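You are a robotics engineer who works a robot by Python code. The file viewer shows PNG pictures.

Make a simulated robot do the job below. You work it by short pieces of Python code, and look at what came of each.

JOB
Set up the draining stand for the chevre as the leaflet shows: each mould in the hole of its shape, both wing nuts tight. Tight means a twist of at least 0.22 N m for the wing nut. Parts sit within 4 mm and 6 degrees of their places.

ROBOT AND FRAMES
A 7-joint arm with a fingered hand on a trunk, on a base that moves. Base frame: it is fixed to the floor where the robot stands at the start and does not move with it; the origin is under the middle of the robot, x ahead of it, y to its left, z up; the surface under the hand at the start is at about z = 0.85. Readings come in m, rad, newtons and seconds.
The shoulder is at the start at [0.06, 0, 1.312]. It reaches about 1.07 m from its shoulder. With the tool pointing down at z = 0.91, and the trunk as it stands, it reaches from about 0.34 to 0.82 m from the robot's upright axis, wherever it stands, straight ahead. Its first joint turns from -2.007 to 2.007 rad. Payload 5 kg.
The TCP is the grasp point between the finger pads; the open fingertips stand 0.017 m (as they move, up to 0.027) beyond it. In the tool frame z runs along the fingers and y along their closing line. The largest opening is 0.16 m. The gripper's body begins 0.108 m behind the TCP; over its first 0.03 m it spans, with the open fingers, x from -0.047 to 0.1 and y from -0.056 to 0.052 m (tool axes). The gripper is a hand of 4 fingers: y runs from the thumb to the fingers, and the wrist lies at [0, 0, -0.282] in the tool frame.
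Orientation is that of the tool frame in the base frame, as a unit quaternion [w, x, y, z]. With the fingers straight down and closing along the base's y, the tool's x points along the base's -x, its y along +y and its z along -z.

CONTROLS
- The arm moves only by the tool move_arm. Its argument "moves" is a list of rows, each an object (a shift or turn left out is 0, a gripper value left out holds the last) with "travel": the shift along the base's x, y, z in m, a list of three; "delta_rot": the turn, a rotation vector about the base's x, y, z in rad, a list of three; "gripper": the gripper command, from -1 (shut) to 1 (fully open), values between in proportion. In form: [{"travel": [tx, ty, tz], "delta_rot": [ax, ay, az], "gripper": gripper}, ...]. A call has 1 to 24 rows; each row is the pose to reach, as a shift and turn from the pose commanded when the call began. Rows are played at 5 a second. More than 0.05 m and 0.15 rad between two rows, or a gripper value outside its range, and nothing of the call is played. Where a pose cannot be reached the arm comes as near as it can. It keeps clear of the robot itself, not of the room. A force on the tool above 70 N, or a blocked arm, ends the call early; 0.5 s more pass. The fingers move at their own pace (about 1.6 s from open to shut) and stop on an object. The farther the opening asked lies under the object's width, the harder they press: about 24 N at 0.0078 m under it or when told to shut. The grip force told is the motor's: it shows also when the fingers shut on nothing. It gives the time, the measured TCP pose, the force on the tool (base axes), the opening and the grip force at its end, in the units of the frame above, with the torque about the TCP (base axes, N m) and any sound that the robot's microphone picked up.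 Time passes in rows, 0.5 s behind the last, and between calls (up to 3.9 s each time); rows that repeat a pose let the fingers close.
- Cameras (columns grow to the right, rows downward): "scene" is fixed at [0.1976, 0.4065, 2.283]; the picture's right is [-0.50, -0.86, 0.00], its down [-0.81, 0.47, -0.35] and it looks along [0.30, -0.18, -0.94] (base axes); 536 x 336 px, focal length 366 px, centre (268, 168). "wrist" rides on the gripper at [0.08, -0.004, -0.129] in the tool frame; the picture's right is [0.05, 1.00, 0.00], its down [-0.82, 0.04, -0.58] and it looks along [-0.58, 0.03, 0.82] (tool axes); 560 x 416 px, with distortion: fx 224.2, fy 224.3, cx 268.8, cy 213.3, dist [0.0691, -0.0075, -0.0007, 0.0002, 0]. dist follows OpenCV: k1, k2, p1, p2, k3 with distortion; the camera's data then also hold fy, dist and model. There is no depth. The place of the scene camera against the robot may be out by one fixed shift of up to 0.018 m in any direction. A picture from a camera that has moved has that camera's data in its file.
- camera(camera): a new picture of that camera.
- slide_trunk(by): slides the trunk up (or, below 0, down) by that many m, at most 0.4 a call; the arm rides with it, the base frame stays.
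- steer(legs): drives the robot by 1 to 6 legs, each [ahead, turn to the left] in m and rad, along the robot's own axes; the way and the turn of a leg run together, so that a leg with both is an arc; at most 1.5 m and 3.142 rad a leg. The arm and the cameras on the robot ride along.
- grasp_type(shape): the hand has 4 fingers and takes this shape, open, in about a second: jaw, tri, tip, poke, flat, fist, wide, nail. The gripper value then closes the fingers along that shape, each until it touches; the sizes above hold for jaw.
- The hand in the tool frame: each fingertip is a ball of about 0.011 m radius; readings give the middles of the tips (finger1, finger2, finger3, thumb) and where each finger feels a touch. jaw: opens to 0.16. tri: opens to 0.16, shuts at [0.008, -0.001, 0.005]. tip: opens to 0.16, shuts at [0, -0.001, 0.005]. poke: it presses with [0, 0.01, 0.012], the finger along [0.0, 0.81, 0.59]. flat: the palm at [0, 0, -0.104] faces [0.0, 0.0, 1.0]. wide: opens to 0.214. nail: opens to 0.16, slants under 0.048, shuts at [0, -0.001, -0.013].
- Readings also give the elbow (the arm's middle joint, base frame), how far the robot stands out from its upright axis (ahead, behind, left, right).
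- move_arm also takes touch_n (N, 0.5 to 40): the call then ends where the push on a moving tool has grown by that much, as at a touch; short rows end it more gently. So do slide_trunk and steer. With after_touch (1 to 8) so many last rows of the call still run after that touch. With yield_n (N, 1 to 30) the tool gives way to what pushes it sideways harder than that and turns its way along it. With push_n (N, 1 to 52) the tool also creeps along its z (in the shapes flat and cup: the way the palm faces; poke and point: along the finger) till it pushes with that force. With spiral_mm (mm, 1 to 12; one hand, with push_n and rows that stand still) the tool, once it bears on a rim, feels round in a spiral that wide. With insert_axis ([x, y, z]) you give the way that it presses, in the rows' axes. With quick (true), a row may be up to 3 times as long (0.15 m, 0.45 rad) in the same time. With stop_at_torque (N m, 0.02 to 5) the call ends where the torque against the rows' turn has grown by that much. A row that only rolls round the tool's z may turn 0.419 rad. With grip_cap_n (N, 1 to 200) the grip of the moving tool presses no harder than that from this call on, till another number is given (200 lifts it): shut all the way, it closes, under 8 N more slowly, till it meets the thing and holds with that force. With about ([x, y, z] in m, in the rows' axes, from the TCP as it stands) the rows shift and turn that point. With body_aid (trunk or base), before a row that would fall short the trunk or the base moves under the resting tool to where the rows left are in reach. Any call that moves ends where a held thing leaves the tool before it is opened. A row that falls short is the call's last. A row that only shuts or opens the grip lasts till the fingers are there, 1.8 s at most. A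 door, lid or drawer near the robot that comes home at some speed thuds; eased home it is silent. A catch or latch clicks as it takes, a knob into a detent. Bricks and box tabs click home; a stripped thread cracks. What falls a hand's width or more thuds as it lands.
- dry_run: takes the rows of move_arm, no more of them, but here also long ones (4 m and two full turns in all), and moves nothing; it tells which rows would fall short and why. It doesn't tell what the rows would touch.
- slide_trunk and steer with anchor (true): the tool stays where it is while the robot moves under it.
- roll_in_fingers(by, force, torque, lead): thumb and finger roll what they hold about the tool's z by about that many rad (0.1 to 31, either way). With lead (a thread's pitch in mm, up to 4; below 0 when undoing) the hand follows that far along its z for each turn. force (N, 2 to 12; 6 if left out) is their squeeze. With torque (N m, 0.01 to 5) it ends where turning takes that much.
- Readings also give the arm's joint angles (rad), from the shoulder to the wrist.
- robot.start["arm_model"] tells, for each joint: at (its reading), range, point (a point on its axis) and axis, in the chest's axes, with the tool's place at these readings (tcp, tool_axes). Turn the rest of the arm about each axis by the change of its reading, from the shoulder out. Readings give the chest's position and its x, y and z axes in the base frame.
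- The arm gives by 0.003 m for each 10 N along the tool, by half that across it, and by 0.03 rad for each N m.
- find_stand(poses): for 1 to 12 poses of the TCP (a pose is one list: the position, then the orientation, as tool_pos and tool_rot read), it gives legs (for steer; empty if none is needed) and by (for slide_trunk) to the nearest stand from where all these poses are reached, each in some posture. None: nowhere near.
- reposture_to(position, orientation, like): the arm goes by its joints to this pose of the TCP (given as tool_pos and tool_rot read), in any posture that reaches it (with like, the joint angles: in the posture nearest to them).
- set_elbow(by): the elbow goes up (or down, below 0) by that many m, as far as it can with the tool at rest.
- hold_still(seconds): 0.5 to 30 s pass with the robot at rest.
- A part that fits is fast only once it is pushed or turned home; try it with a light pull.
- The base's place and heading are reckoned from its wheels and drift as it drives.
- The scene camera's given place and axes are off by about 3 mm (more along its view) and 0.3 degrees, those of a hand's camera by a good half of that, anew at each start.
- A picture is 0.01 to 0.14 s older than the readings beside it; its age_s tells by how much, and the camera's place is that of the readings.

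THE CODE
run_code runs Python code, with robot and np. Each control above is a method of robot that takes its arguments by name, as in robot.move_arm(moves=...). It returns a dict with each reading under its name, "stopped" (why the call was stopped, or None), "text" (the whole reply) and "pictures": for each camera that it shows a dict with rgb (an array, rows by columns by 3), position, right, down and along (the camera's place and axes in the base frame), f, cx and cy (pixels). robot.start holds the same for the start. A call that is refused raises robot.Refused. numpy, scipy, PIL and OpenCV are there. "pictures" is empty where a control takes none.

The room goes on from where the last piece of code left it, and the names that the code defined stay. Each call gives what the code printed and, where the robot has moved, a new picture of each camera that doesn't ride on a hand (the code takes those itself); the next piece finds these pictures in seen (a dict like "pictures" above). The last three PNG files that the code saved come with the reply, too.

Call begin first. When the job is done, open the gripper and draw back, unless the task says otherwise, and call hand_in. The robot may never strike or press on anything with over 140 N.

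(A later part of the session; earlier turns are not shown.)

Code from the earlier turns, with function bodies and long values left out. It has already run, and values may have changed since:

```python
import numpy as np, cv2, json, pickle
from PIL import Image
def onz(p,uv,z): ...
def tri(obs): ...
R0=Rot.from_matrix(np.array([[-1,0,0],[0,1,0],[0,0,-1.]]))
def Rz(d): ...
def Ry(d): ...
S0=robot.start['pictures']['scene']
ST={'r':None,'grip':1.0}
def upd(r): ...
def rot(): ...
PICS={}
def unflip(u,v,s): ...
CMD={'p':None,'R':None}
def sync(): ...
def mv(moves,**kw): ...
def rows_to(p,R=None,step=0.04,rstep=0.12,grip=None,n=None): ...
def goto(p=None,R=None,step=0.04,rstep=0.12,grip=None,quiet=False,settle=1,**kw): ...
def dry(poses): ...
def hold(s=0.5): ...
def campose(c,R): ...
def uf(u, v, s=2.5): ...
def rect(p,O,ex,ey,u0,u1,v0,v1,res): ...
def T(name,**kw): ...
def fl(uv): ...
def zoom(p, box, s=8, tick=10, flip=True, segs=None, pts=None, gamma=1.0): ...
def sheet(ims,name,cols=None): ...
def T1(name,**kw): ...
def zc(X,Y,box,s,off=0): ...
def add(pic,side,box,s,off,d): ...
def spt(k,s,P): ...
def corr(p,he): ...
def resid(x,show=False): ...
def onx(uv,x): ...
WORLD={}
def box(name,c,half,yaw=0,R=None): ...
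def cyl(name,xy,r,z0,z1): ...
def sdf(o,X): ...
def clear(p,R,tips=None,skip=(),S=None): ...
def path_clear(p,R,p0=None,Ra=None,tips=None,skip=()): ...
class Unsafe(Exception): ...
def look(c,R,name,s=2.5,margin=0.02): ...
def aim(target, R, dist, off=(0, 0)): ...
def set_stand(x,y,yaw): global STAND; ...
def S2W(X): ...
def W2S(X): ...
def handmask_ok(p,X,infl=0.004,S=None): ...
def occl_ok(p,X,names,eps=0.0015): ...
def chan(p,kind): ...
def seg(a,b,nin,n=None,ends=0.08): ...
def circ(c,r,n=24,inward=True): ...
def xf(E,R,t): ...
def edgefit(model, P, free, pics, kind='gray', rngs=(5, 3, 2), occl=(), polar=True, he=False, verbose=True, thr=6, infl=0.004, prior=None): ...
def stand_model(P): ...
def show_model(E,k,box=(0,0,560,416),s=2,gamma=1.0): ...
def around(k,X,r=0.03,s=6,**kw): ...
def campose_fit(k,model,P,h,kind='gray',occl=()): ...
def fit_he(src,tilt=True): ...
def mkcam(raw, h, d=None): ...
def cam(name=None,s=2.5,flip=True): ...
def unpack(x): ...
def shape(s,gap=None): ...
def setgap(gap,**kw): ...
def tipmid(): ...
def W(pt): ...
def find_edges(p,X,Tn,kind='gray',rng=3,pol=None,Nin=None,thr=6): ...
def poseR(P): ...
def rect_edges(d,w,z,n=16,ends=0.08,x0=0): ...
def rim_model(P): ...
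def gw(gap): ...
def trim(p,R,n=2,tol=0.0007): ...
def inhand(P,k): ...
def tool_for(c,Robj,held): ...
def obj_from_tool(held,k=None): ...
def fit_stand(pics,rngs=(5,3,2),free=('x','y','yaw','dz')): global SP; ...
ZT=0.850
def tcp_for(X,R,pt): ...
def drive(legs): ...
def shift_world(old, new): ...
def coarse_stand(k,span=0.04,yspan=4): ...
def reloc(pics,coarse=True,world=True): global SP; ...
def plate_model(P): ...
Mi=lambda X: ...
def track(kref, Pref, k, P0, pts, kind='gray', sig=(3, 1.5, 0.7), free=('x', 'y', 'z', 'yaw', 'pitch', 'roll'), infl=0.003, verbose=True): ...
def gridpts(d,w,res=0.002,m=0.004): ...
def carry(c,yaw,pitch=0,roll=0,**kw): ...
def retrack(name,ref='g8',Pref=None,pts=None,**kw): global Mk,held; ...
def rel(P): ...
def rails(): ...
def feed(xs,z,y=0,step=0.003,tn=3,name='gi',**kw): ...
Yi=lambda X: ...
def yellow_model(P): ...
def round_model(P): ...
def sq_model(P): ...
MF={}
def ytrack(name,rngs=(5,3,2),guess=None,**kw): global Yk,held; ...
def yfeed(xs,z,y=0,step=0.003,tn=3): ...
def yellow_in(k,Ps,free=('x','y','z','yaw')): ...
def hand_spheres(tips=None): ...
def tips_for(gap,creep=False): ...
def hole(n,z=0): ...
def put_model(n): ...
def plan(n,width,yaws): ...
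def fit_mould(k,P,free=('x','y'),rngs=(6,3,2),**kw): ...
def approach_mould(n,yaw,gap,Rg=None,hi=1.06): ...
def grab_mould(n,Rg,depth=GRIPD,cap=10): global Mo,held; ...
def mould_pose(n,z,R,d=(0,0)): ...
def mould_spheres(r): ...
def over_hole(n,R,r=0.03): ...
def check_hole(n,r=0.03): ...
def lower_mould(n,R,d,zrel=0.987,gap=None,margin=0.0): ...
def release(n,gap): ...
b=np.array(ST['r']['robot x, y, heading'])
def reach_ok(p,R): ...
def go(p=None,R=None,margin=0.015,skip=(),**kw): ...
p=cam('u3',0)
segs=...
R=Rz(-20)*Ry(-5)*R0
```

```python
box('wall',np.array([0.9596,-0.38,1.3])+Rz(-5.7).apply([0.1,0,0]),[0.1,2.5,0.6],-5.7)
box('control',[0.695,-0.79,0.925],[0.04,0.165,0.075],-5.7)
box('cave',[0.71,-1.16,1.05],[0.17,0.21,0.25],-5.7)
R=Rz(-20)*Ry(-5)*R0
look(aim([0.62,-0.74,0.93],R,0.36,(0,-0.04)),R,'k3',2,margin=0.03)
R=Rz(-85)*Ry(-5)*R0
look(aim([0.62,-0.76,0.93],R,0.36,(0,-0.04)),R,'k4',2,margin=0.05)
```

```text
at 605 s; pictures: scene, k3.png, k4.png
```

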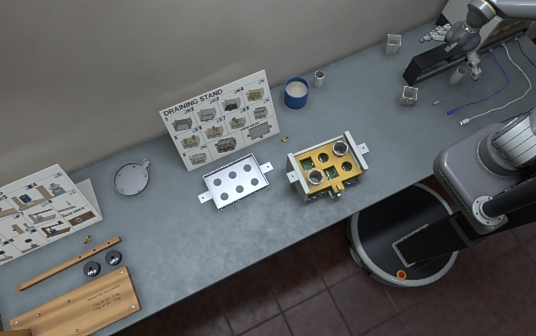

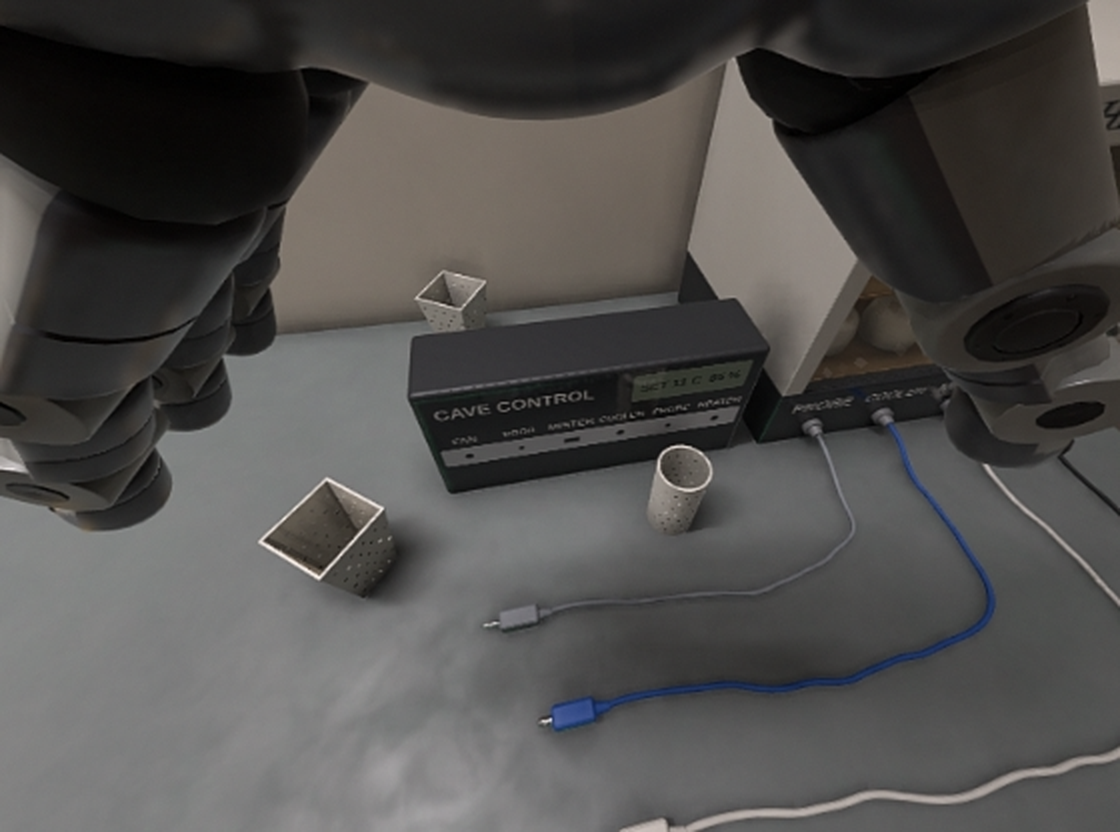

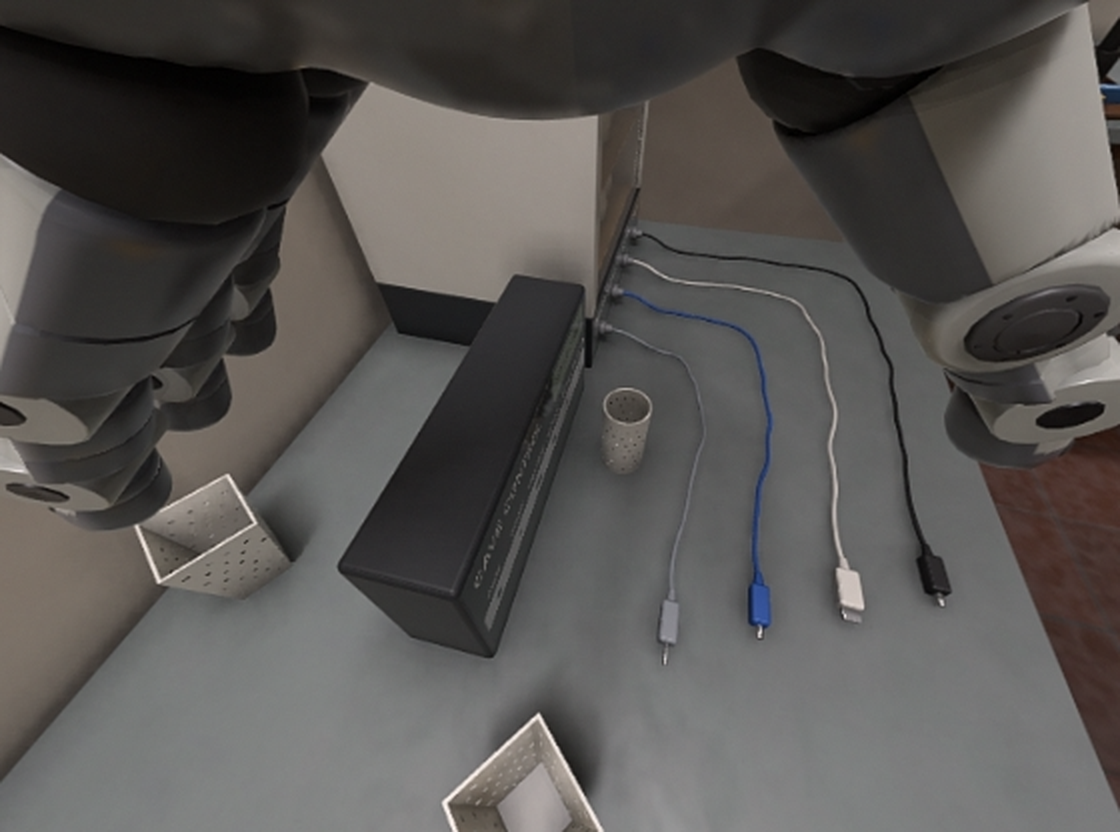

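```python
def T2(name,**kw):
    X,res=tri([(PICS[k],uf(*v,2)) for k,v in kw.items()]);print(name,X,np.round(res,1).tolist());return X
a=T2('box TBL',k2=(660,665),k3=(413,337),k4=(339,568));b_=T2('box TFL',k3=(408,397),k4=(455,598));c_=T2('box TFR',k3=(770,349),k4=(584,287));d_=T2('box TBR',k3=(735,298),k4=(515,275))
e_=T2('cave FL foot',k3=(757,443),k4=(587,367));f_=T2('cave BL foot',k2=(834,376),k3=(678,303),k4=(398,332))
cc=(a+b_+c_+d_)/4;yw=np.degrees(np.arctan2(*( (a+b_-c_-d_)[[1,0]] )))-90
box('control',[cc[0],cc[1],(ZT+cc[2])/2+0.002],[np.linalg.norm(a-b_)/2+0.003,np.linalg.norm(a-d_)/2+0.003,(cc[2]-ZT)/2+0.002],yw);print(WORLD['control'],yw)
cy=(e_+f_)/2+Rz(-5.7).apply([0,-0.2,0]);box('cave',[cy[0],cy[1],1.08],[np.linalg.norm(e_-f_)/2+0.01,0.205,0.25],-5.7)
s_=T2('slimB',k3=(684,468),k4=(627,406))
MF['slimB']=fit_mould(['k3','k4'],dict(x=s_[0],y=s_[1],z=0.9305,r=0.021),('x','y','z','r'))
s_=onz(PICS['k1'],uf(574,449,2),0.9305)
MF['slimA']=fit_mould(['k1'],dict(MF['slimB'],x=s_[0],y=s_[1],z=0.9305))
q=[onz(PICS['k2'],uf(*uv,2),0.9305) for uv in((543,408),(620,418),(608,484),(525,472))];c=np.mean(q,0);d=q[0]-q[3]
MF['sqB']=fit_mould(['k2','k3','k4'],dict(x=c[0],y=c[1],z=0.9305,a=0.0537,yaw=np.degrees(np.arctan2(d[1],d[0]))),('x','y','z','a','yaw'))
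MF['sqA']=fit_mould(['k3','k4'],dict(MF['sqA'],x=WORLD['m_sqA'][1][0],y=WORLD['m_sqA'][1][1]),('x','y','z','a','yaw'))
for n in('slimA','slimB'): cyl('m_'+n,(MF[n]['x'],MF[n]['y']),0.0225,ZT,0.931)
for n in('sqA','sqB'): box('m_'+n,[MF[n]['x'],MF[n]['y'],0.8905],[0.028,0.028,0.0405],MF[n]['yaw'])
bl=fit_mould(['k1','s13'],dict(x=WORLD['blue'][1][0],y=WORLD['blue'][1][1],z=0.95,r=0.05),('x','y'),rngs=(4,));print(onz(PICS['k1'],uf(352,447,2),0.95))
for n in('slimA','slimB','sqA','sqB'):
    P=MF[n];out=[]
    for yw in (range(-180,180,15) if 'slim' in n else [(P['yaw']+90*i+180)%360-180 for i in range(4)]):
        R=Rz(yw)*R0;p=tcp_for([P['x'],P['y'],0.9305-0.007],R,[0,0,0.005]);w_=0.044 if 'slim' in n else 0.055
        cl=[clear(p,R,tips=tips_for(g,c),skip=('m_'+n,)) for g,c in((w_,True),(w_+0.02,False))]
        m=min((min(c.values()),min(c,key=c.get)) for c in cl)
        if m[0]>0.005: out.append((round(yw),round(m[0],3),m[1]))
    print(n,out)
```

```text
box TBL [ 0.7304 -0.6338  0.9884] [[1.0, -0.6], [-0.1, 0.1], [-0.4, 0.6]]
box TFL [ 0.6653 -0.6262  0.989 ] [[0.0, -0.0], [0.0, 0.1]]
box TFR [ 0.6376 -0.9017  0.9871] [[0.1, -0.1], [0.0, 0.1]]
box TBR [ 0.7021 -0.9066  0.9894] [[0.0, -0.0], [0.0, 0.0]]
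cave FL foot [ 0.6378 -0.9402  0.845 ] [[-0.2, 0.3], [-0.1, -0.3]]
cave BL foot [ 0.8803 -0.9631  0.8476] [[1.0, -0.6], [-0.4, 1.3], [-1.0, -0.6]]
('b', array([ 0.6838, -0.7671,  0.9212]), array([0.0358, 0.1402, 0.0712]), Rotation.from_matrix(array([[ 0.9948,  0.1017,  0.    ],
                            [-0.1017,  0.9948, -0.    ],
                            [-0.    ,  0.    ,  1.    ]]))) -5.836092591686807
slimB [ 0.5869 -0.8159  0.929 ] [[-0.1, 0.2], [-0.1, -0.2]]
{'x': 0.587, 'y': -0.8155, 'z': 0.9301, 'r': 0.02} 
   [('k3', 36, 0.02), ('k4', 36, 0.02)]
{'x': 0.8972, 'y': -0.2754} 
   [('k1', 35, 0.03)]
{'x': 0.872, 'y': -0.6671, 'z': 0.9303, 'a': 0.0541, 'yaw': -37.666} 
   [('k2', 35, 0.13), ('k3', 36, 0.19), ('k4', 27, 0.66)]
{'x': 0.6183, 'y': -0.5519, 'z': 0.9301, 'a': 0.0547, 'yaw': -134.7743} 
   [('k3', 36, 0.04), ('k4', 19, 0.18)]
{'x': 0.8855, 'y': -0.1479} 
   [('k1', 16, 1.13), ('s13', 0, None)]
[ 0.8795 -0.148   0.95  ]
slimA []
slimB [(0, 0.015, 'control'), (15, 0.015, 'control'), (150, 0.012, 'control'), (165, 0.019, 'control')]
sqA [(-45, 0.06, 'table'), (45, 0.009, 'control'), (135, 0.045, 'control')]
sqB []
at 605 s; pictures: none, as the robot has not moved
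```

```python
cyl('blue',(0.881,-0.148),0.054,ZT,0.952)
def Rgrip(yaw,tilt): return Rz(yaw)*Ry(tilt)*R0     # tilt>0: wrist leans away from the camera's side
def grip_clear(n,R,depth=0.007):
    P=MF[n];p=tcp_for([P['x'],P['y'],0.9305-depth],R,[0,0,0.005]);w_=0.042 if 'slim' in n else 0.055
    cl=[clear(p,R,tips=tips_for(g,c),skip=('m_'+n,)) for g,c in((w_,True),(w_+0.02,False))]
    m=min((min(c.values()),min(c,key=c.get)) for c in cl);return round(m[0],3),m[1]
for tl in(10,15,20,25,30):
    print(tl,'slimA',[(y,grip_clear('slimA',Rgrip(y,tl))) for y in(150,162,174)],'sqB',grip_clear('sqB',Rgrip(142.3,tl)))
def plan2(n,width,yaws,tl,depth=0.007):
    out=[]
    for yw in yaws:
        R=Rgrip(STAND[2]+yw,tl)
        for dz in np.arange(0,0.04,0.001):
            p=tcp_for(hole(n,0.990+dz-depth),R,[0,0,0.005])
            cl=[clear(p,R,tips=tips_for(g,c)) for g,c in((width,True),(width+0.008,False))]
            m=min(min(c.values()) for c in cl)
            if m>0.003: break
        out.append((yw,round(float(dz),3)))
    print(n,tl,out)
plan2('slimBM',0.042,(-120,-105,-90,-75,-60),20);put_model('slimBM')
plan2('slimFR',0.042,(30,38,45,52,60,128,135,142),0);put_model('slimFR')
plan2('sqBL',0.055,(-180,-90,0,90),25);put_model('sqBL')
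plan2('sqFM',0.055,(-180,-90,0,90),0)
for n in('slimBM','slimFR','sqBL'): del WORLD['in_'+n]
```

```text
10 slimA [(150, (-0.007, 'wall')), (162, (-0.011, 'wall')), (174, (-0.012, 'wall'))] sqB (-0.017, 'wall')
15 slimA [(150, (0.005, 'wall')), (162, (0.003, 'wall')), (174, (0.002, 'wall'))] sqB (-0.006, 'wall')
20 slimA [(150, (0.009, 'blue')), (162, (0.003, 'blue')), (174, (0.001, 'blue'))] sqB (0.006, 'wall')
25 slimA [(150, (0.006, 'blue')), (162, (0.001, 'blue')), (174, (-0.0, 'blue'))] sqB (0.018, 'wall')
30 slimA [(150, (0.003, 'blue')), (162, (-0.001, 'blue')), (174, (-0.001, 'blue'))] sqB (0.019, 'wall')
slimBM 20 [(-120, 0.006), (-105, 0.0), (-90, 0.0), (-75, 0.0), (-60, 0.0)]
slimFR 0 [(30, 0.019), (38, 0.014), (45, 0.008), (52, 0.008), (60, 0.018), (128, 0.0), (135, 0.003), (142, 0.009)]
sqBL 25 [(-180, 0.025), (-90, 0.024), (0, 0.025), (90, 0.032)]
sqFM 0 [(-180, 0.024), (-90, 0.024), (0, 0.024), (90, 0.024)]
at 605 s; pictures: none, as the robot has not moved
```

```python
def grip_clear(n,R,depth=0.007,extra=0.014):
    P=MF[n];p=tcp_for([P['x'],P['y'],0.9305-depth],R,[0,0,0.005]);w_=0.042 if 'slim' in n else 0.055
    cl=[clear(p,R,tips=tips_for(g,c),skip=('m_'+n,)) for g,c in((w_,True),(w_+extra,False))]
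    m=min((min(c.values()),min(c,key=c.get)) for c in cl);return round(m[0],3),m[1]
print([(y,t,grip_clear('slimA',Rgrip(y,t))) for y in(125,135,145) for t in(18,22,26)])
go([0.66,-0.45,1.15],Rz(-100)*R0,quiet=True)
shape('tip',0.056)
go([0.72,-0.35,1.12],Rz(-170)*R0,quiet=True)
Rg=Rgrip(140,22)
go([0.80,-0.29,1.08],Rg,quiet=True)
print(ST['r']['joint angles'])
Rg=approach_mould('slimA',None,0.056,Rg=Rg,hi=1.04)
```

```text
[(125, 18, (0.018, 'wall')), (125, 22, (0.021, 'wall')), (125, 26, (0.023, 'wall')), (135, 18, (0.018, 'wall')), (135, 22, (0.019, 'blue')), (135, 26, (0.016, 'blue')), (145, 18, (0.014, 'wall')), (145, 22, (0.012, 'blue')), (145, 26, (0.009, 'blue'))]
[0.382, 1.267, 1.379, 1.749, -2.213, 1.792, 3.009]
{'x': 0.897, 'y': -0.2757} 
   [('mA', 36, 0.25)]
[0.204, 1.468, 1.253, 1.353, -2.271, 1.635, 2.915]
at 620 s; pictures: scene, z1.png
```

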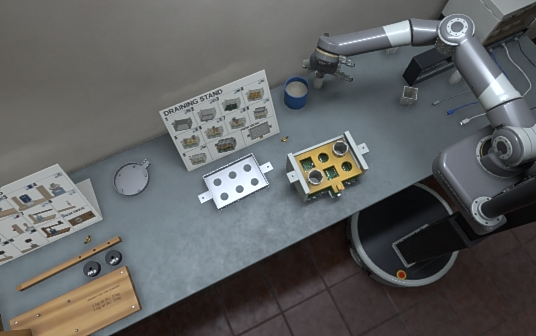

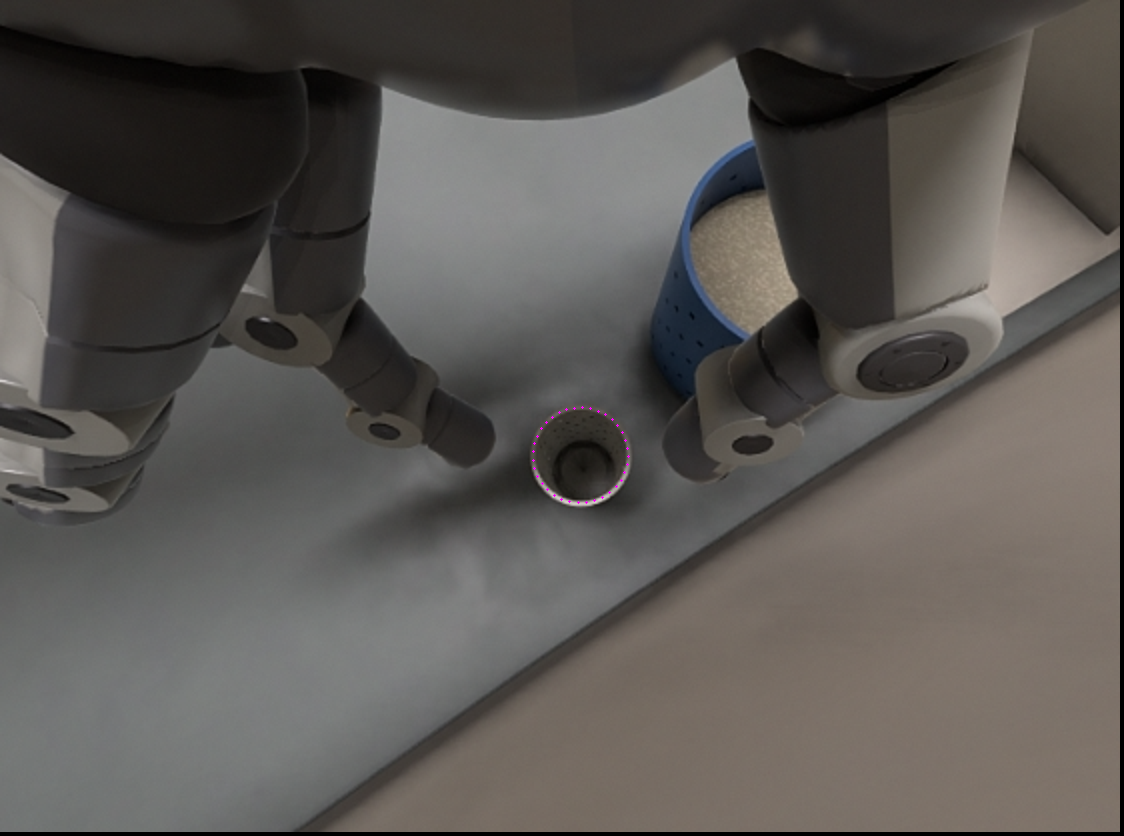

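```python
def armclear():
    e=np.array(ST['r']['elbow']);w=W([0,0,-0.282]);s=np.array(ST['r']['chest position'])+np.array(ST['r']['chest axes'][0])*0.06
    X=np.vstack([s+(e-s)*f for f in np.linspace(0.2,1,6)]+[e+(w-e)*f for f in np.linspace(0,1,8)])
    c={k:float(sdf(o,X).min()-0.075) for k,o in WORLD.items()};k=min(c,key=c.get);print('elbow',e,'arm clear',round(c[k],3),k)
armclear()
grab_mould('slimA',Rg,depth=0.007)
armclear()
```

```text
elbow [ 0.5877 -0.5131  1.3353] arm clear 0.087 wall
t 624.9 pos [0.8966, -0.2747, 0.9274] zyx [138.  -16.7 -14.4] F [-0.1, 0.5, 0.1] M [0.01, 0.01, -0.02] gap 0.0368 gf 9.2 stop None {'touch': [None, [0.0001, 0.0203, 0.0058], None, [-0.0007, -0.0211, 0.0043]]}
[[0.0302, 0.1028, 0.0006], [0.0004, 0.0274, 0.0062], [-0.0296, 0.1036, 0.001], [0.0003, -0.0312, 0.0042]]
{'x': 0.8977, 'y': -0.2753, 'z': 0.9328} 
   [('mB', 28, 0.19)]
held [ 0.0031 -0.0002 -0.0046]
t 627.0 pos [0.8964, -0.2757, 0.9532] zyx [138.  -16.7 -14.4] F [0.8, -0.5, -1.1] M [0.01, 0.02, 0.01] gap 0.0368 gf 10.1 stop None {'touch': [None, [0.0004, 0.0196, 0.0059], None, [0.0001, -0.0206, 0.0046]]}
elbow [ 0.5902 -0.5167  1.3255] arm clear 0.086 wall
at 627 s; pictures: scene, z1.png
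```

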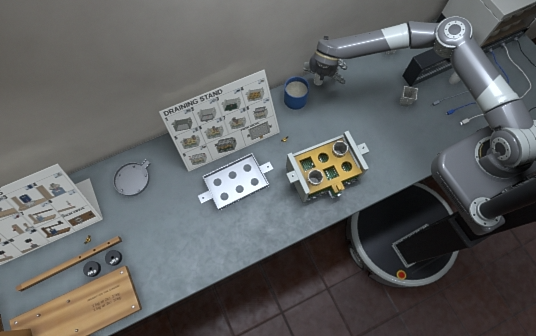

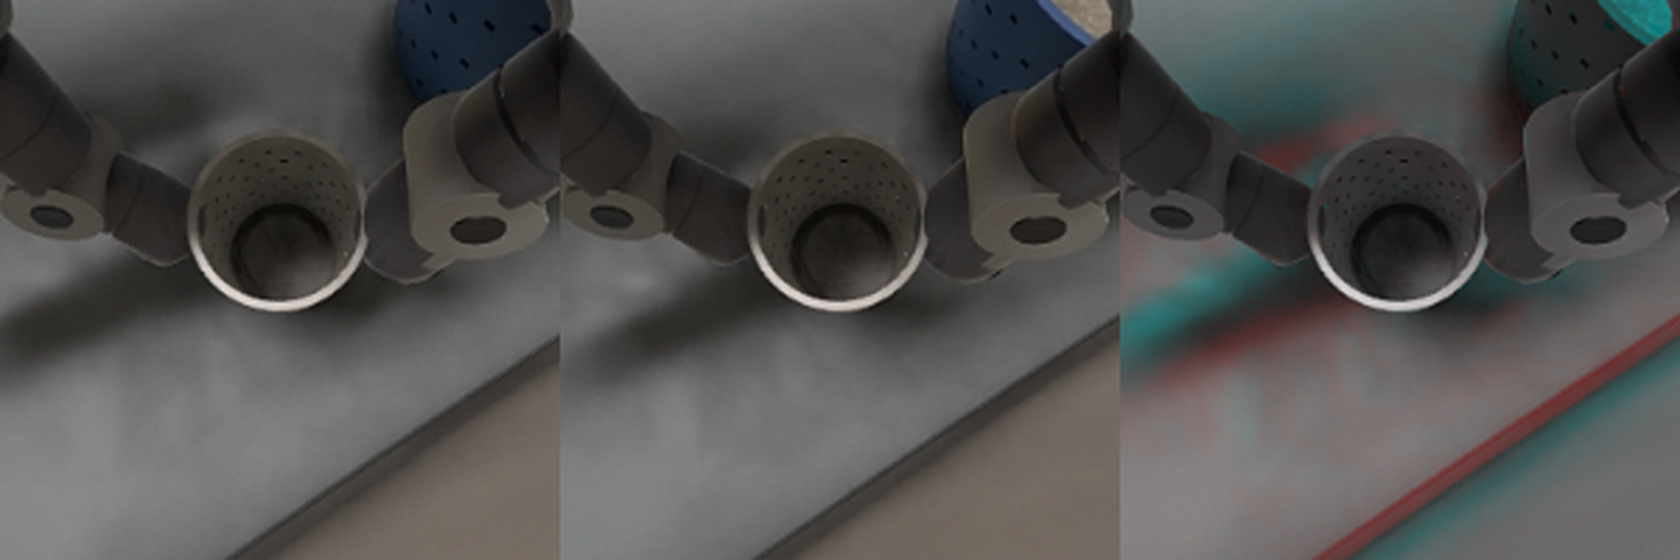

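```python
Mo=fit_mould('mB',dict(Mo,z=0.9305),('x','y'),infl=0.001);held=inhand(Mo,'mB');print(held[0])
go(CMD['p']+[-0.01,0,0.10],quiet=True,step=0.02,margin=0.005)
go([0.78,-0.28,1.11],quiet=True,step=0.02)
Rp=Rgrip(STAND[2]-90,22)
go([0.70,-0.25,1.11],Rp,quiet=True,rstep=0.08);armclear()
d=over_hole('slimBM',Rp,0.022);armclear()
```

```text
{'x': 0.8972, 'y': -0.2752} 
   [('mB', 25, 0.39)]
[ 0.0019 -0.     -0.0026]
elbow [ 0.4917 -0.701   1.388 ] arm clear 0.201 cave
t 643.2 pos [0.5619, -0.0584, 1.0547] zyx [-98.5  -3.7  21.7] F [0.3, -0.4, -0.5] M [0.0, -0.01, -0.03] gap 0.0361 gf 10.4 stop None {'touch': [None, [0.0009, 0.0202, 0.0058], None, [0.0008, -0.0213, 0.0047]]}
{'x': 0.5281, 'y': -0.0532, 'yaw': -9.3759} 
   [('mD', 95, 0.22)]
hole seen - model [ 0.0002 -0.0018]  hole seen - mould bottom [-0.0009 -0.0012] obj {'x': np.float64(0.562), 'y': np.float64(-0.0576), 'z': np.float64(1.0578), 'yaw': np.float64(120.5733), 'pitch': np.float64(0.1488), 'roll': np.float64(-0.3427)} holder yaw -9.38
elbow [ 0.5751 -0.549   1.3806] arm clear 0.237 studR
at 643 s; pictures: scene, z1.png
```

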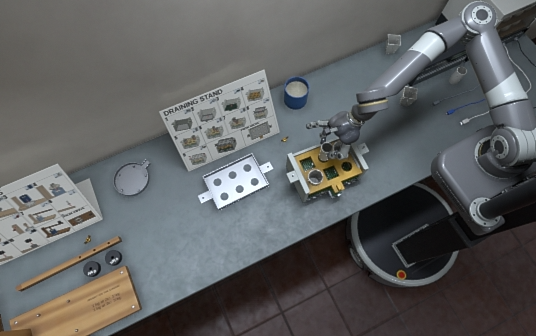

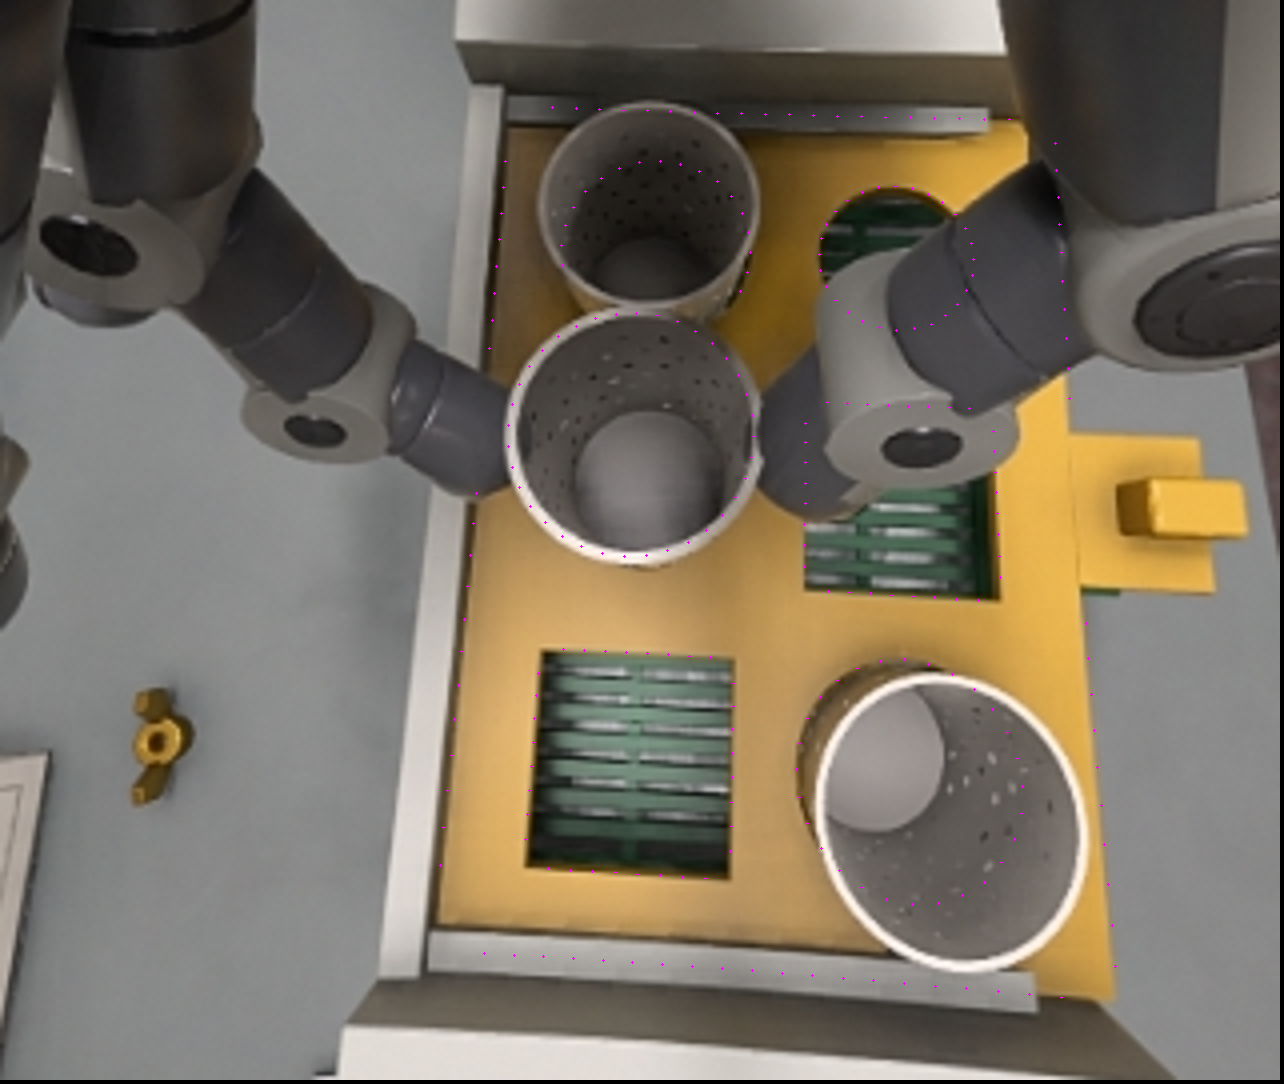

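```python
r=lower_mould('slimBM',Rp,d*0.7)
if obj_from_tool(held)['z']<0.995:
    release('slimBM',0.050)
```

```text
clear (0.0198, 'standB', np.float64(1.0))
clear (0.0061, 'yellow', np.float64(1.0))
t 649.3 pos [0.5613, -0.0586, 0.9864] zyx [-98.6  -3.5  21.5] F [-1.2, -0.4, 1.2] M [-0.02, 0.01, -0.02] gap 0.0361 gf 9.9 stop stopped in row 9: the force on the tool changed by as much as was asked; the commanded pose now lies on the row's line, as far along as the tool got {'touch': [None, [-0.0002, 0.0198, 0.0068], None, [0.0001, -0.0216, 0.0044]]}
t 649.3 pos [0.5613, -0.0586, 0.9864] zyx [-98.6  -3.5  21.5] F [-1.2, -0.4, 1.2] M [-0.02, 0.01, -0.02] gap 0.0361 gf 9.9 stop stopped in row 9: the force on the tool changed by as much as was asked; the commanded pose now lies on the row's line, as far along as the tool got {'touch': [None, [-0.0002, 0.0198, 0.0068], None, [0.0001, -0.0216, 0.0044]]}
rim z 0.9894978117218696 [[0.0303, 0.1004, 0.0029], [-0.001, 0.0285, 0.0054], [-0.0298, 0.1002, 0.0031], [-0.0008, -0.0311, 0.0045]]
t 650.8 pos [0.5613, -0.0585, 0.9863] zyx [-98.6  -3.5  21.5] F [0.1, 0.7, 0.4] M [-0.01, 0.0, -0.01] gap 0.0502 gf 0.0 stop None {}
chest axes: [[0.9981, -0.0614, -0.0001], [0.0614, 0.9981, -0.0001], [0.0001, 0.0001, 1.0]]
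at 653 s; pictures: scene, mE.png, mG.png
```

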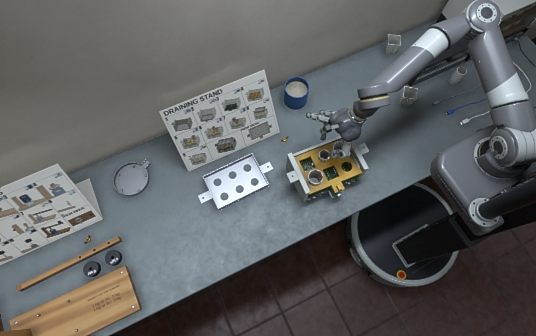

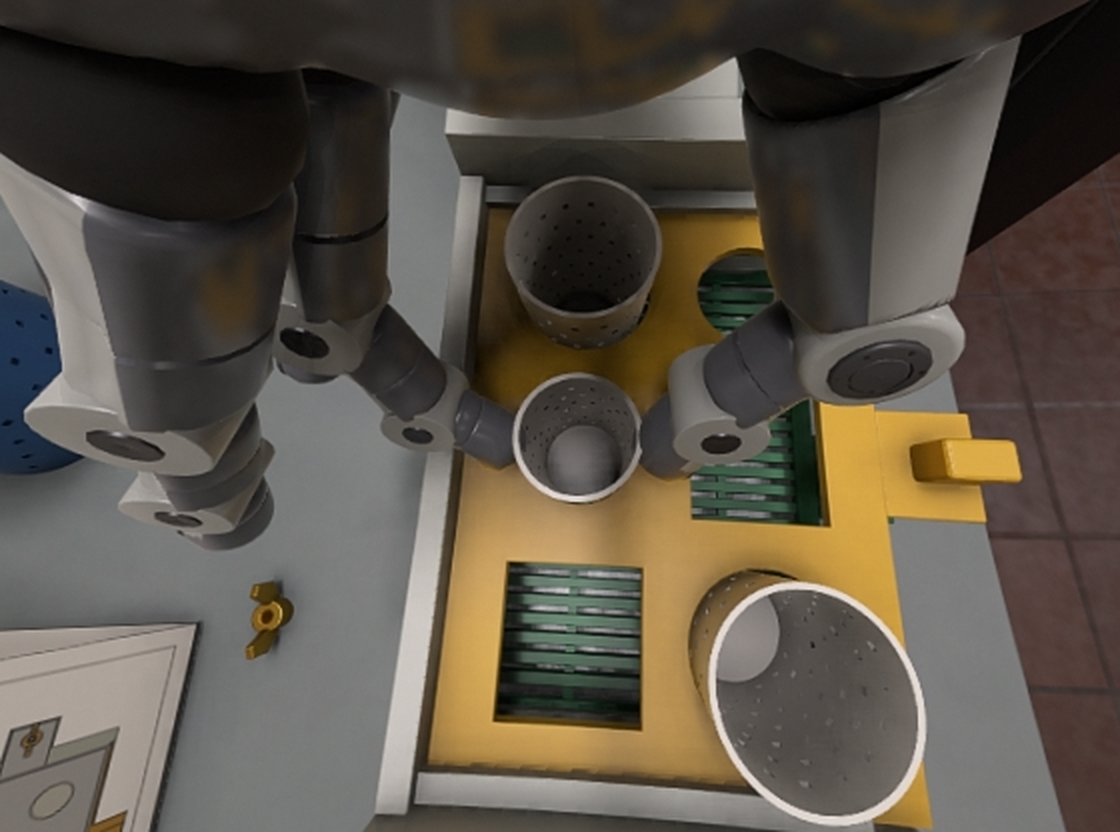

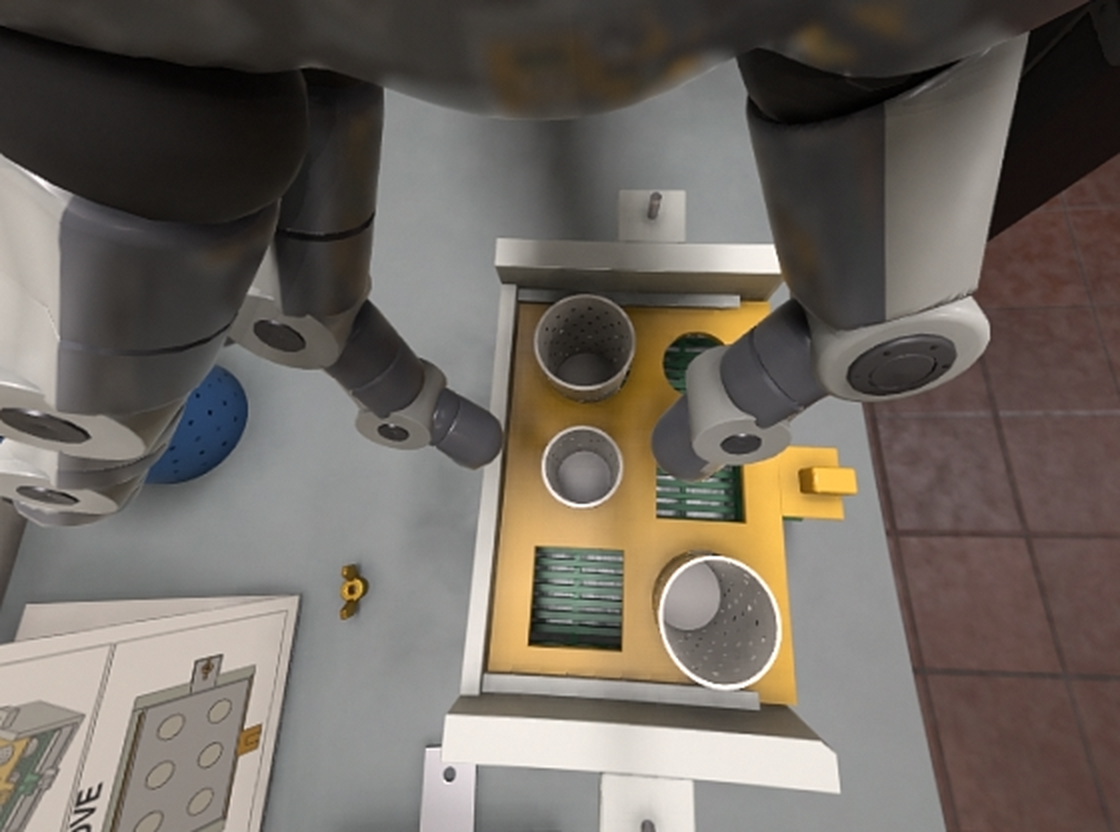

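```python
go([0.62,-0.3,1.13],Rz(-99)*R0,quiet=True);armclear()
r=upd(robot.set_elbow(by=0.25));hold();sync();armclear();print(ST['r']['joint angles'])
P=MF['slimB']
print([(y,grip_clear('slimB',Rgrip(y,0))) for y in(-10,0,10,20,150,160,170,180)])
for yg,yp in((5,STAND[2]+48),(-195,STAND[2]+128-360)):
    dry([([0.55,-0.6,1.13],Rz((yg-99)/2)*R0),([P['x'],P['y'],1.10],Rz(yg)*R0),([P['x'],P['y'],0.93],Rz(yg)*R0),([P['x'],P['y'],1.11],Rz(yg)*R0),(hole('slimFR',1.11),Rz(yp)*R0),(hole('slimFR',0.985),Rz(yp)*R0)])
```

```text
elbow [ 0.4777 -0.663   1.4842] arm clear 0.271 cave
elbow [ 0.3517 -0.4492  1.6575] arm clear 0.271 wall
[0.073, 0.286, 0.538, 2.114, -0.445, 0.923, 0.443]
[(-10, (0.003, 'control')), (0, (0.015, 'control')), (10, (0.021, 'control')), (20, (0.011, 'control')), (150, (0.012, 'control')), (160, (0.023, 'control')), (170, (0.013, 'control')), (180, (-0.001, 'cave'))]
every row is in reach
fingertips at the last pose, as now bent (base frame): [[0.382, -0.033, 1.0], [0.461, -0.083, 0.979], [0.429, 0.005, 1.0], [0.507, -0.14, 0.981]]
every row is in reach
fingertips at the last pose, as now bent (base frame): [[0.389, -0.198, 1.0], [0.452, -0.129, 0.979], [0.36, -0.145, 1.0], [0.516, -0.093, 0.981]]
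at 659 s; pictures: scene
```

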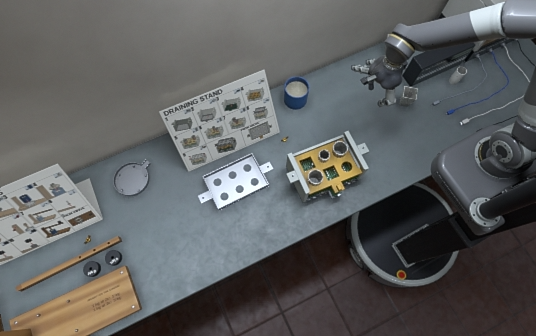

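```python
for yw in range(118,136,3):
    R=Rgrip(STAND[2]+yw,0);p=tcp_for(hole('slimFR',0.990-0.007),R,[0,0,0.005])
    cl=[clear(p,R,tips=tips_for(g,c)) for g,c in((0.042,True),(0.049,False))];print(yw,min((round(min(c.values()),4),min(c,key=c.get)) for c in cl))
setgap(0.058)
go([0.55,-0.6,1.13],Rz(-150)*R0,quiet=True);armclear()
go([0.56,-0.78,1.10],Rz(160)*R0,quiet=True);armclear()
Rg=approach_mould('slimB',160,0.058,hi=1.07);armclear()
```

```text
118 (-0.0032, 'in_bigBR')
121 (-0.0013, 'in_bigBR')
124 (0.0008, 'in_bigBR')
127 (0.0029, 'in_bigBR')
130 (0.0044, 'standR')
133 (0.0028, 'standR')
elbow [ 0.28   -0.4874  1.6812] arm clear 0.276 cave
t 663.7 pos [0.5596, -0.7756, 1.1001] zyx [159.9   0.1   0.4] F [0.2, 0.2, 0.3] M [-0.03, -0.02, 0.01] gap 0.0579 gf 0.1 stop None {}
   err [ 0.0004 -0.0044 -0.0001] 0.007
elbow [ 0.3512 -0.5694  1.6412] arm clear 0.103 cave
{'x': 0.5864, 'y': -0.8157} 
   [('mA', 30, 0.24)]
[0.653, 0.723, -0.065, 1.857, -0.087, 0.661, 0.916]
elbow [ 0.4244 -0.6376  1.5649] arm clear 0.048 cave
at 667 s; pictures: scene, z1.png
```

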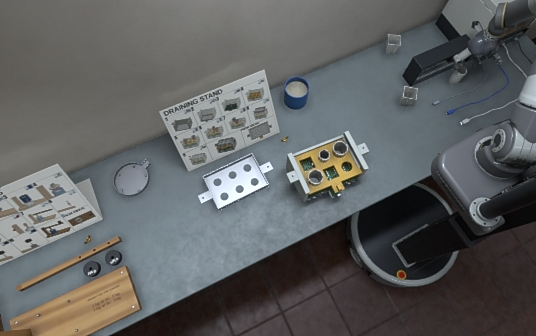

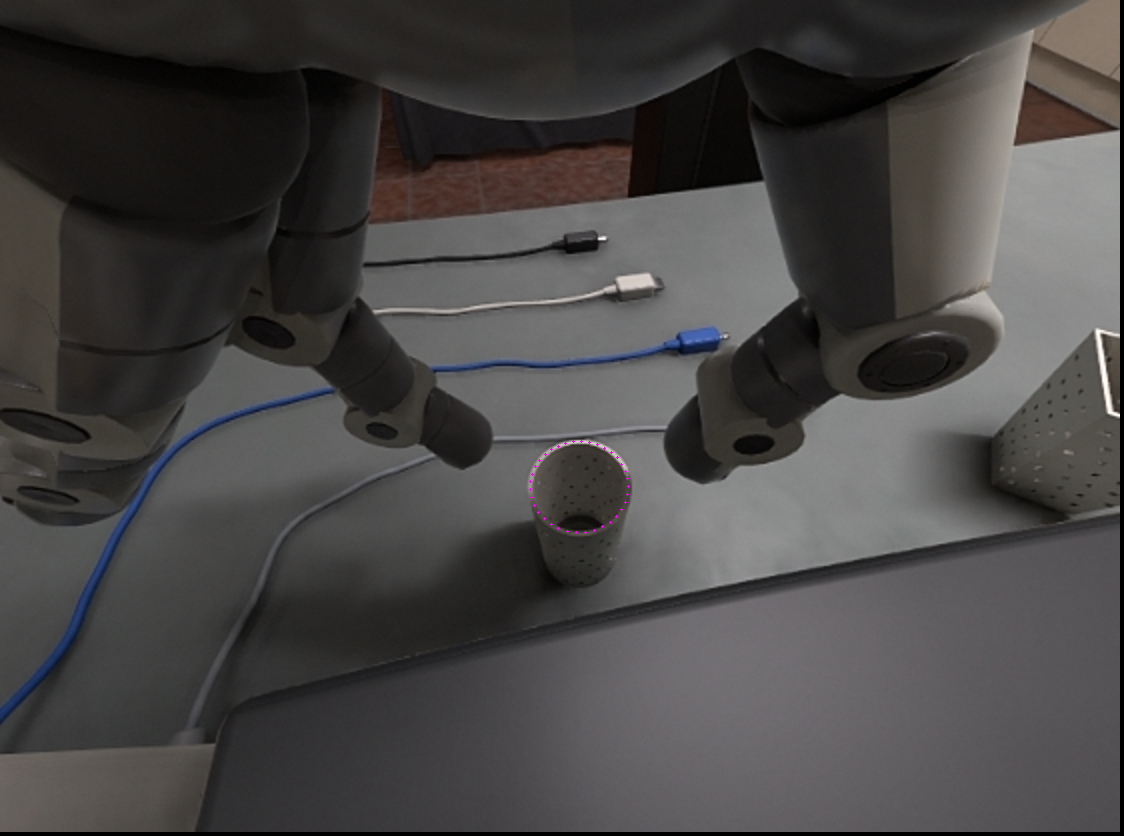

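```python
grab_mould('slimB',Rg,depth=0.007)
Image.open('z1.png').save('z2.png')
Mo=fit_mould('mB',dict(Mo,z=0.9305),('x','y'),infl=0.001);held=inhand(Mo,'mB');print(held[0])
go(CMD['p']+[-0.005,0.005,0.16],quiet=True,step=0.02,margin=0.005)
go([0.56,-0.55,1.11],quiet=True,step=0.025);armclear()
Rp=Rgrip(STAND[2]+130,0)
d=over_hole('slimFR',Rp,0.022);armclear();print(ST['r']['joint angles'])
```

```text
t 672.1 pos [0.5862, -0.8163, 0.9277] zyx [160.   -0.1  -0.4] F [0.2, 1.0, 0.4] M [-0.04, 0.01, -0.02] gap 0.0374 gf 9.9 stop None {'touch': [None, [0.0001, 0.0201, 0.0059], None, [0.001, -0.0209, 0.0029]]}
[[0.0299, 0.1034, 0.0007], [-0.0005, 0.028, 0.0054], [-0.0307, 0.1033, -0.0001], [0.0002, -0.0308, 0.0037]]
{'x': 0.587, 'y': -0.8163, 'z': 0.9323} 
   [('mB', 31, 0.04)]
held [ 0.0007 -0.0002 -0.0046]
t 674.0 pos [0.5858, -0.8164, 0.9512] zyx [160.   -0.1  -0.4] F [-0.5, 0.2, -0.1] M [-0.02, 0.01, -0.01] gap 0.0374 gf 9.7 stop None {'touch': [None, [-0.0007, 0.02, 0.0066], None, [0.0009, -0.0208, 0.0038]]}
{'x': 0.5857, 'y': -0.816} 
   [('mB', 29, 0.32)]
[-0.0006 -0.0001 -0.0028]
elbow [ 0.3008 -0.4766  1.6772] arm clear 0.307 wall
t 688.9 pos [0.4842, -0.1151, 1.0567] zyx [120.9   0.1  -0.1] F [-0.7, -0.5, -1.1] M [-0.02, -0.01, 0.01] gap 0.0364 gf 10.7 stop None {'touch': [None, [-0.0001, 0.0205, 0.0057], None, [0.0011, -0.0204, 0.0041]]}
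{'x': 0.528, 'y': -0.0529, 'yaw': -9.1654} 
   [('mD', 82, 0.17)]
hole seen - model [ 0.0002 -0.0014]  hole seen - mould bottom [-0.0006 -0.0004] obj {'x': np.float64(0.484), 'y': np.float64(-0.1145), 'z': np.float64(1.0595), 'yaw': np.float64(-39.0416), 'pitch': np.float64(0.0341), 'roll': np.float64(0.2454)} holder yaw -9.17
elbow [ 0.2475 -0.2488  1.6269] arm clear 0.266 studR
[-1.546, 0.482, -0.688, 2.159, 0.297, 0.771, 2.852]
at 689 s; pictures: scene, z2.png, z1.png
```

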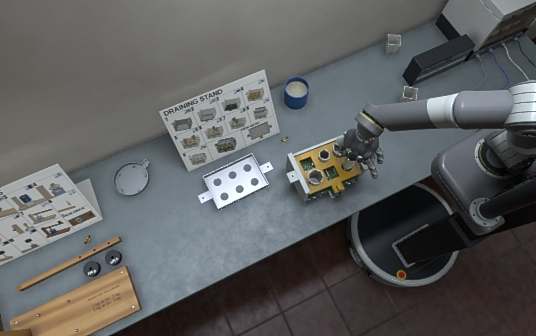

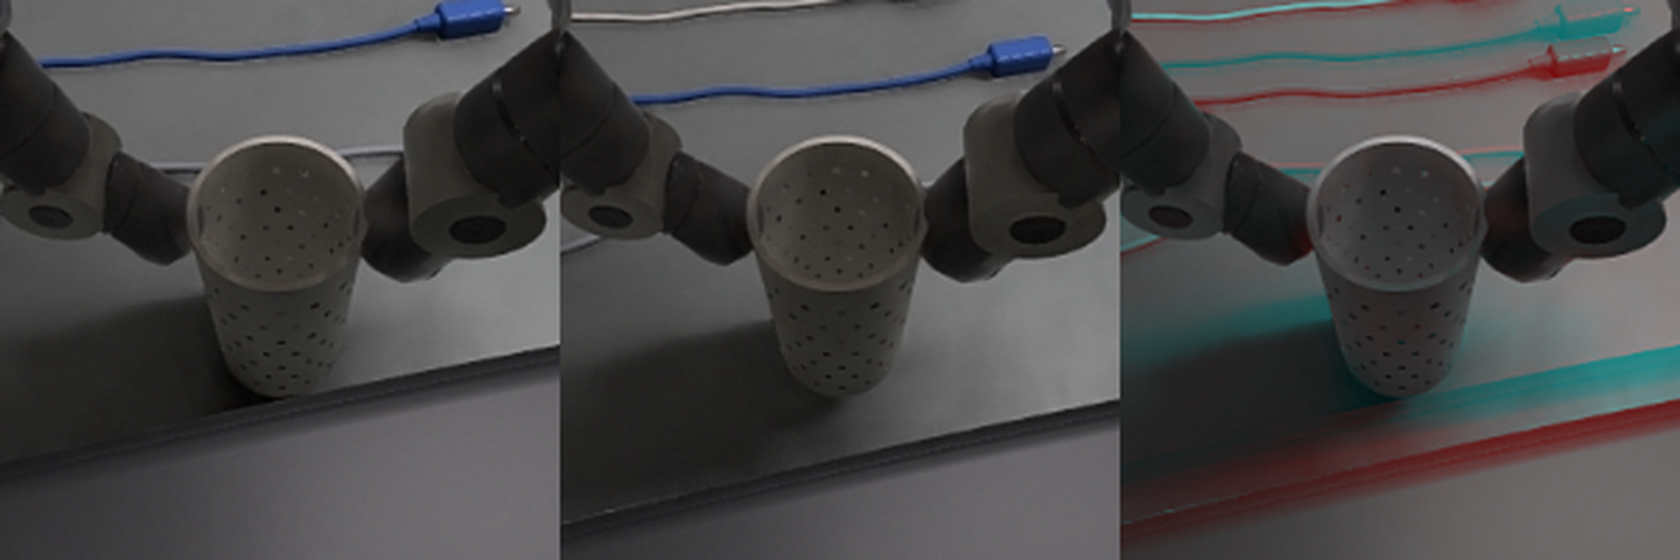

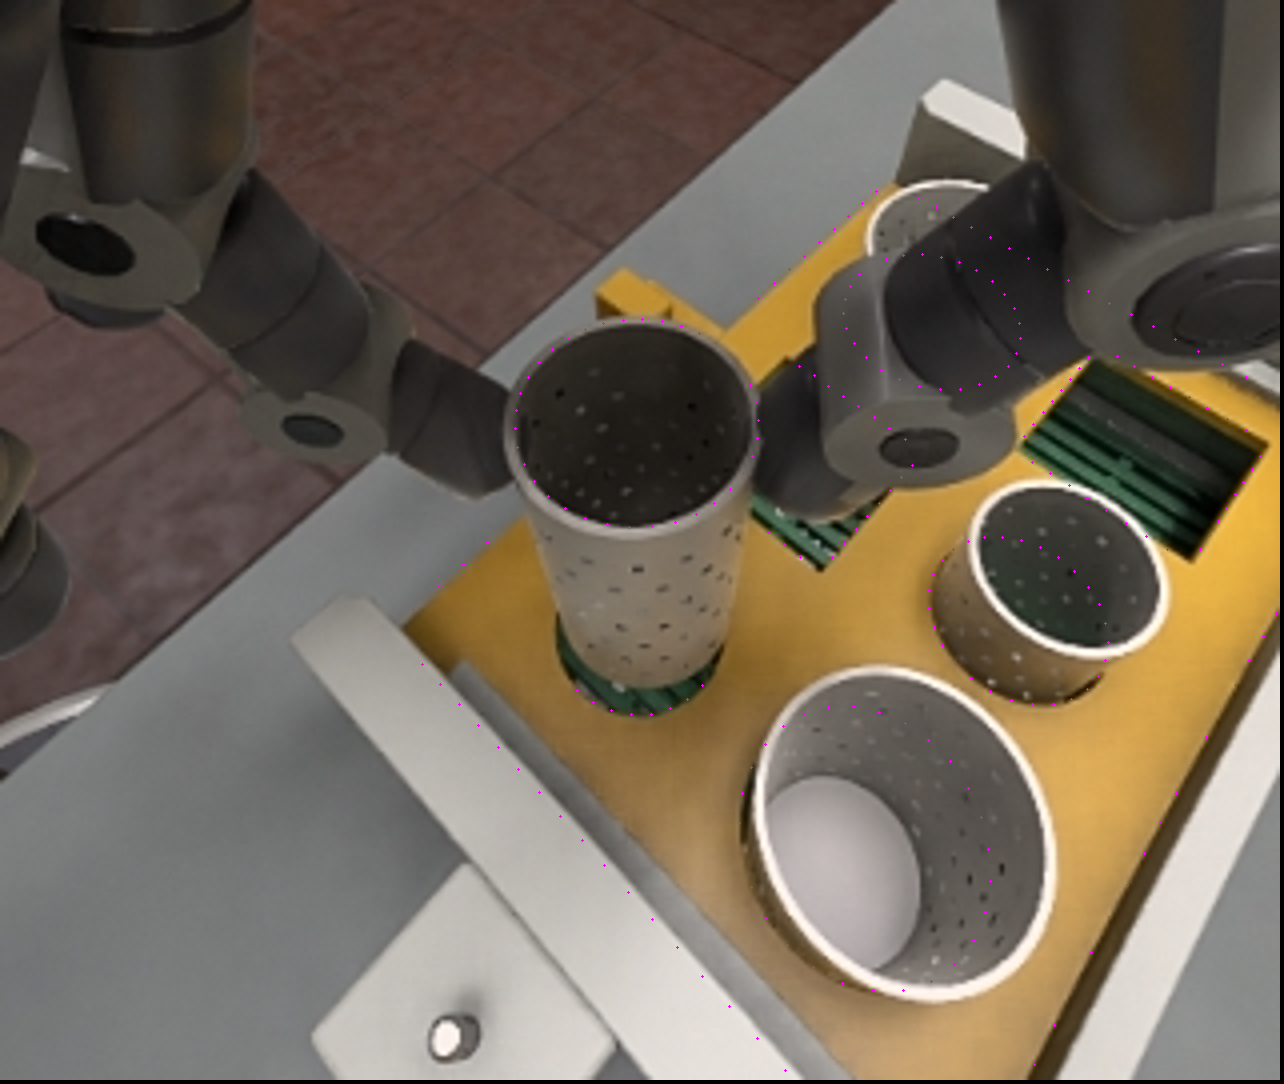

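```python
r=lower_mould('slimFR',Rp,d*0.7)
if obj_from_tool(held)['z']<0.998:
    release('slimFR',0.047)
```

```text
clear (0.0089, 'in_bigBR', np.float64(1.0))
clear (0.0046, 'standR', np.float64(1.0))
t 694.7 pos [0.4837, -0.1148, 0.9869] zyx [120.8   0.1  -0.1] F [0.2, -0.5, 1.5] M [-0.01, 0.0, 0.02] gap 0.0364 gf 9.4 stop stopped in row 10: the force on the tool changed by as much as was asked; the commanded pose now lies on the row's line, as far along as the tool got {'touch': [None, [0.0001, 0.0207, 0.0066], None, [0.0008, -0.0204, 0.0036]]}
t 694.7 pos [0.4837, -0.1148, 0.9869] zyx [120.8   0.1  -0.1] F [0.2, -0.5, 1.5] M [-0.01, 0.0, 0.02] gap 0.0364 gf 9.4 stop stopped in row 10: the force on the tool changed by as much as was asked; the commanded pose now lies on the row's line, as far along as the tool got {'touch': [None, [0.0001, 0.0207, 0.0066], None, [0.0008, -0.0204, 0.0036]]}
rim z 0.9897017598217761 [[0.03, 0.0939, 0.0034], [-0.0005, 0.028, 0.0054], [-0.0298, 0.0977, 0.0041], [-0.0009, -0.0295, 0.0042]]
t 696.4 pos [0.4836, -0.1147, 0.9866] zyx [120.8   0.1  -0.1] F [-1.0, 0.6, 0.4] M [0.0, 0.01, 0.0] gap 0.0476 gf 0.0 stop None {}
chest axes: [[0.9981, -0.0614, 0.0], [0.0614, 0.9981, -0.0002], [0.0, 0.0002, 1.0]]
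at 699 s; pictures: scene, mE.png, mG.png
```

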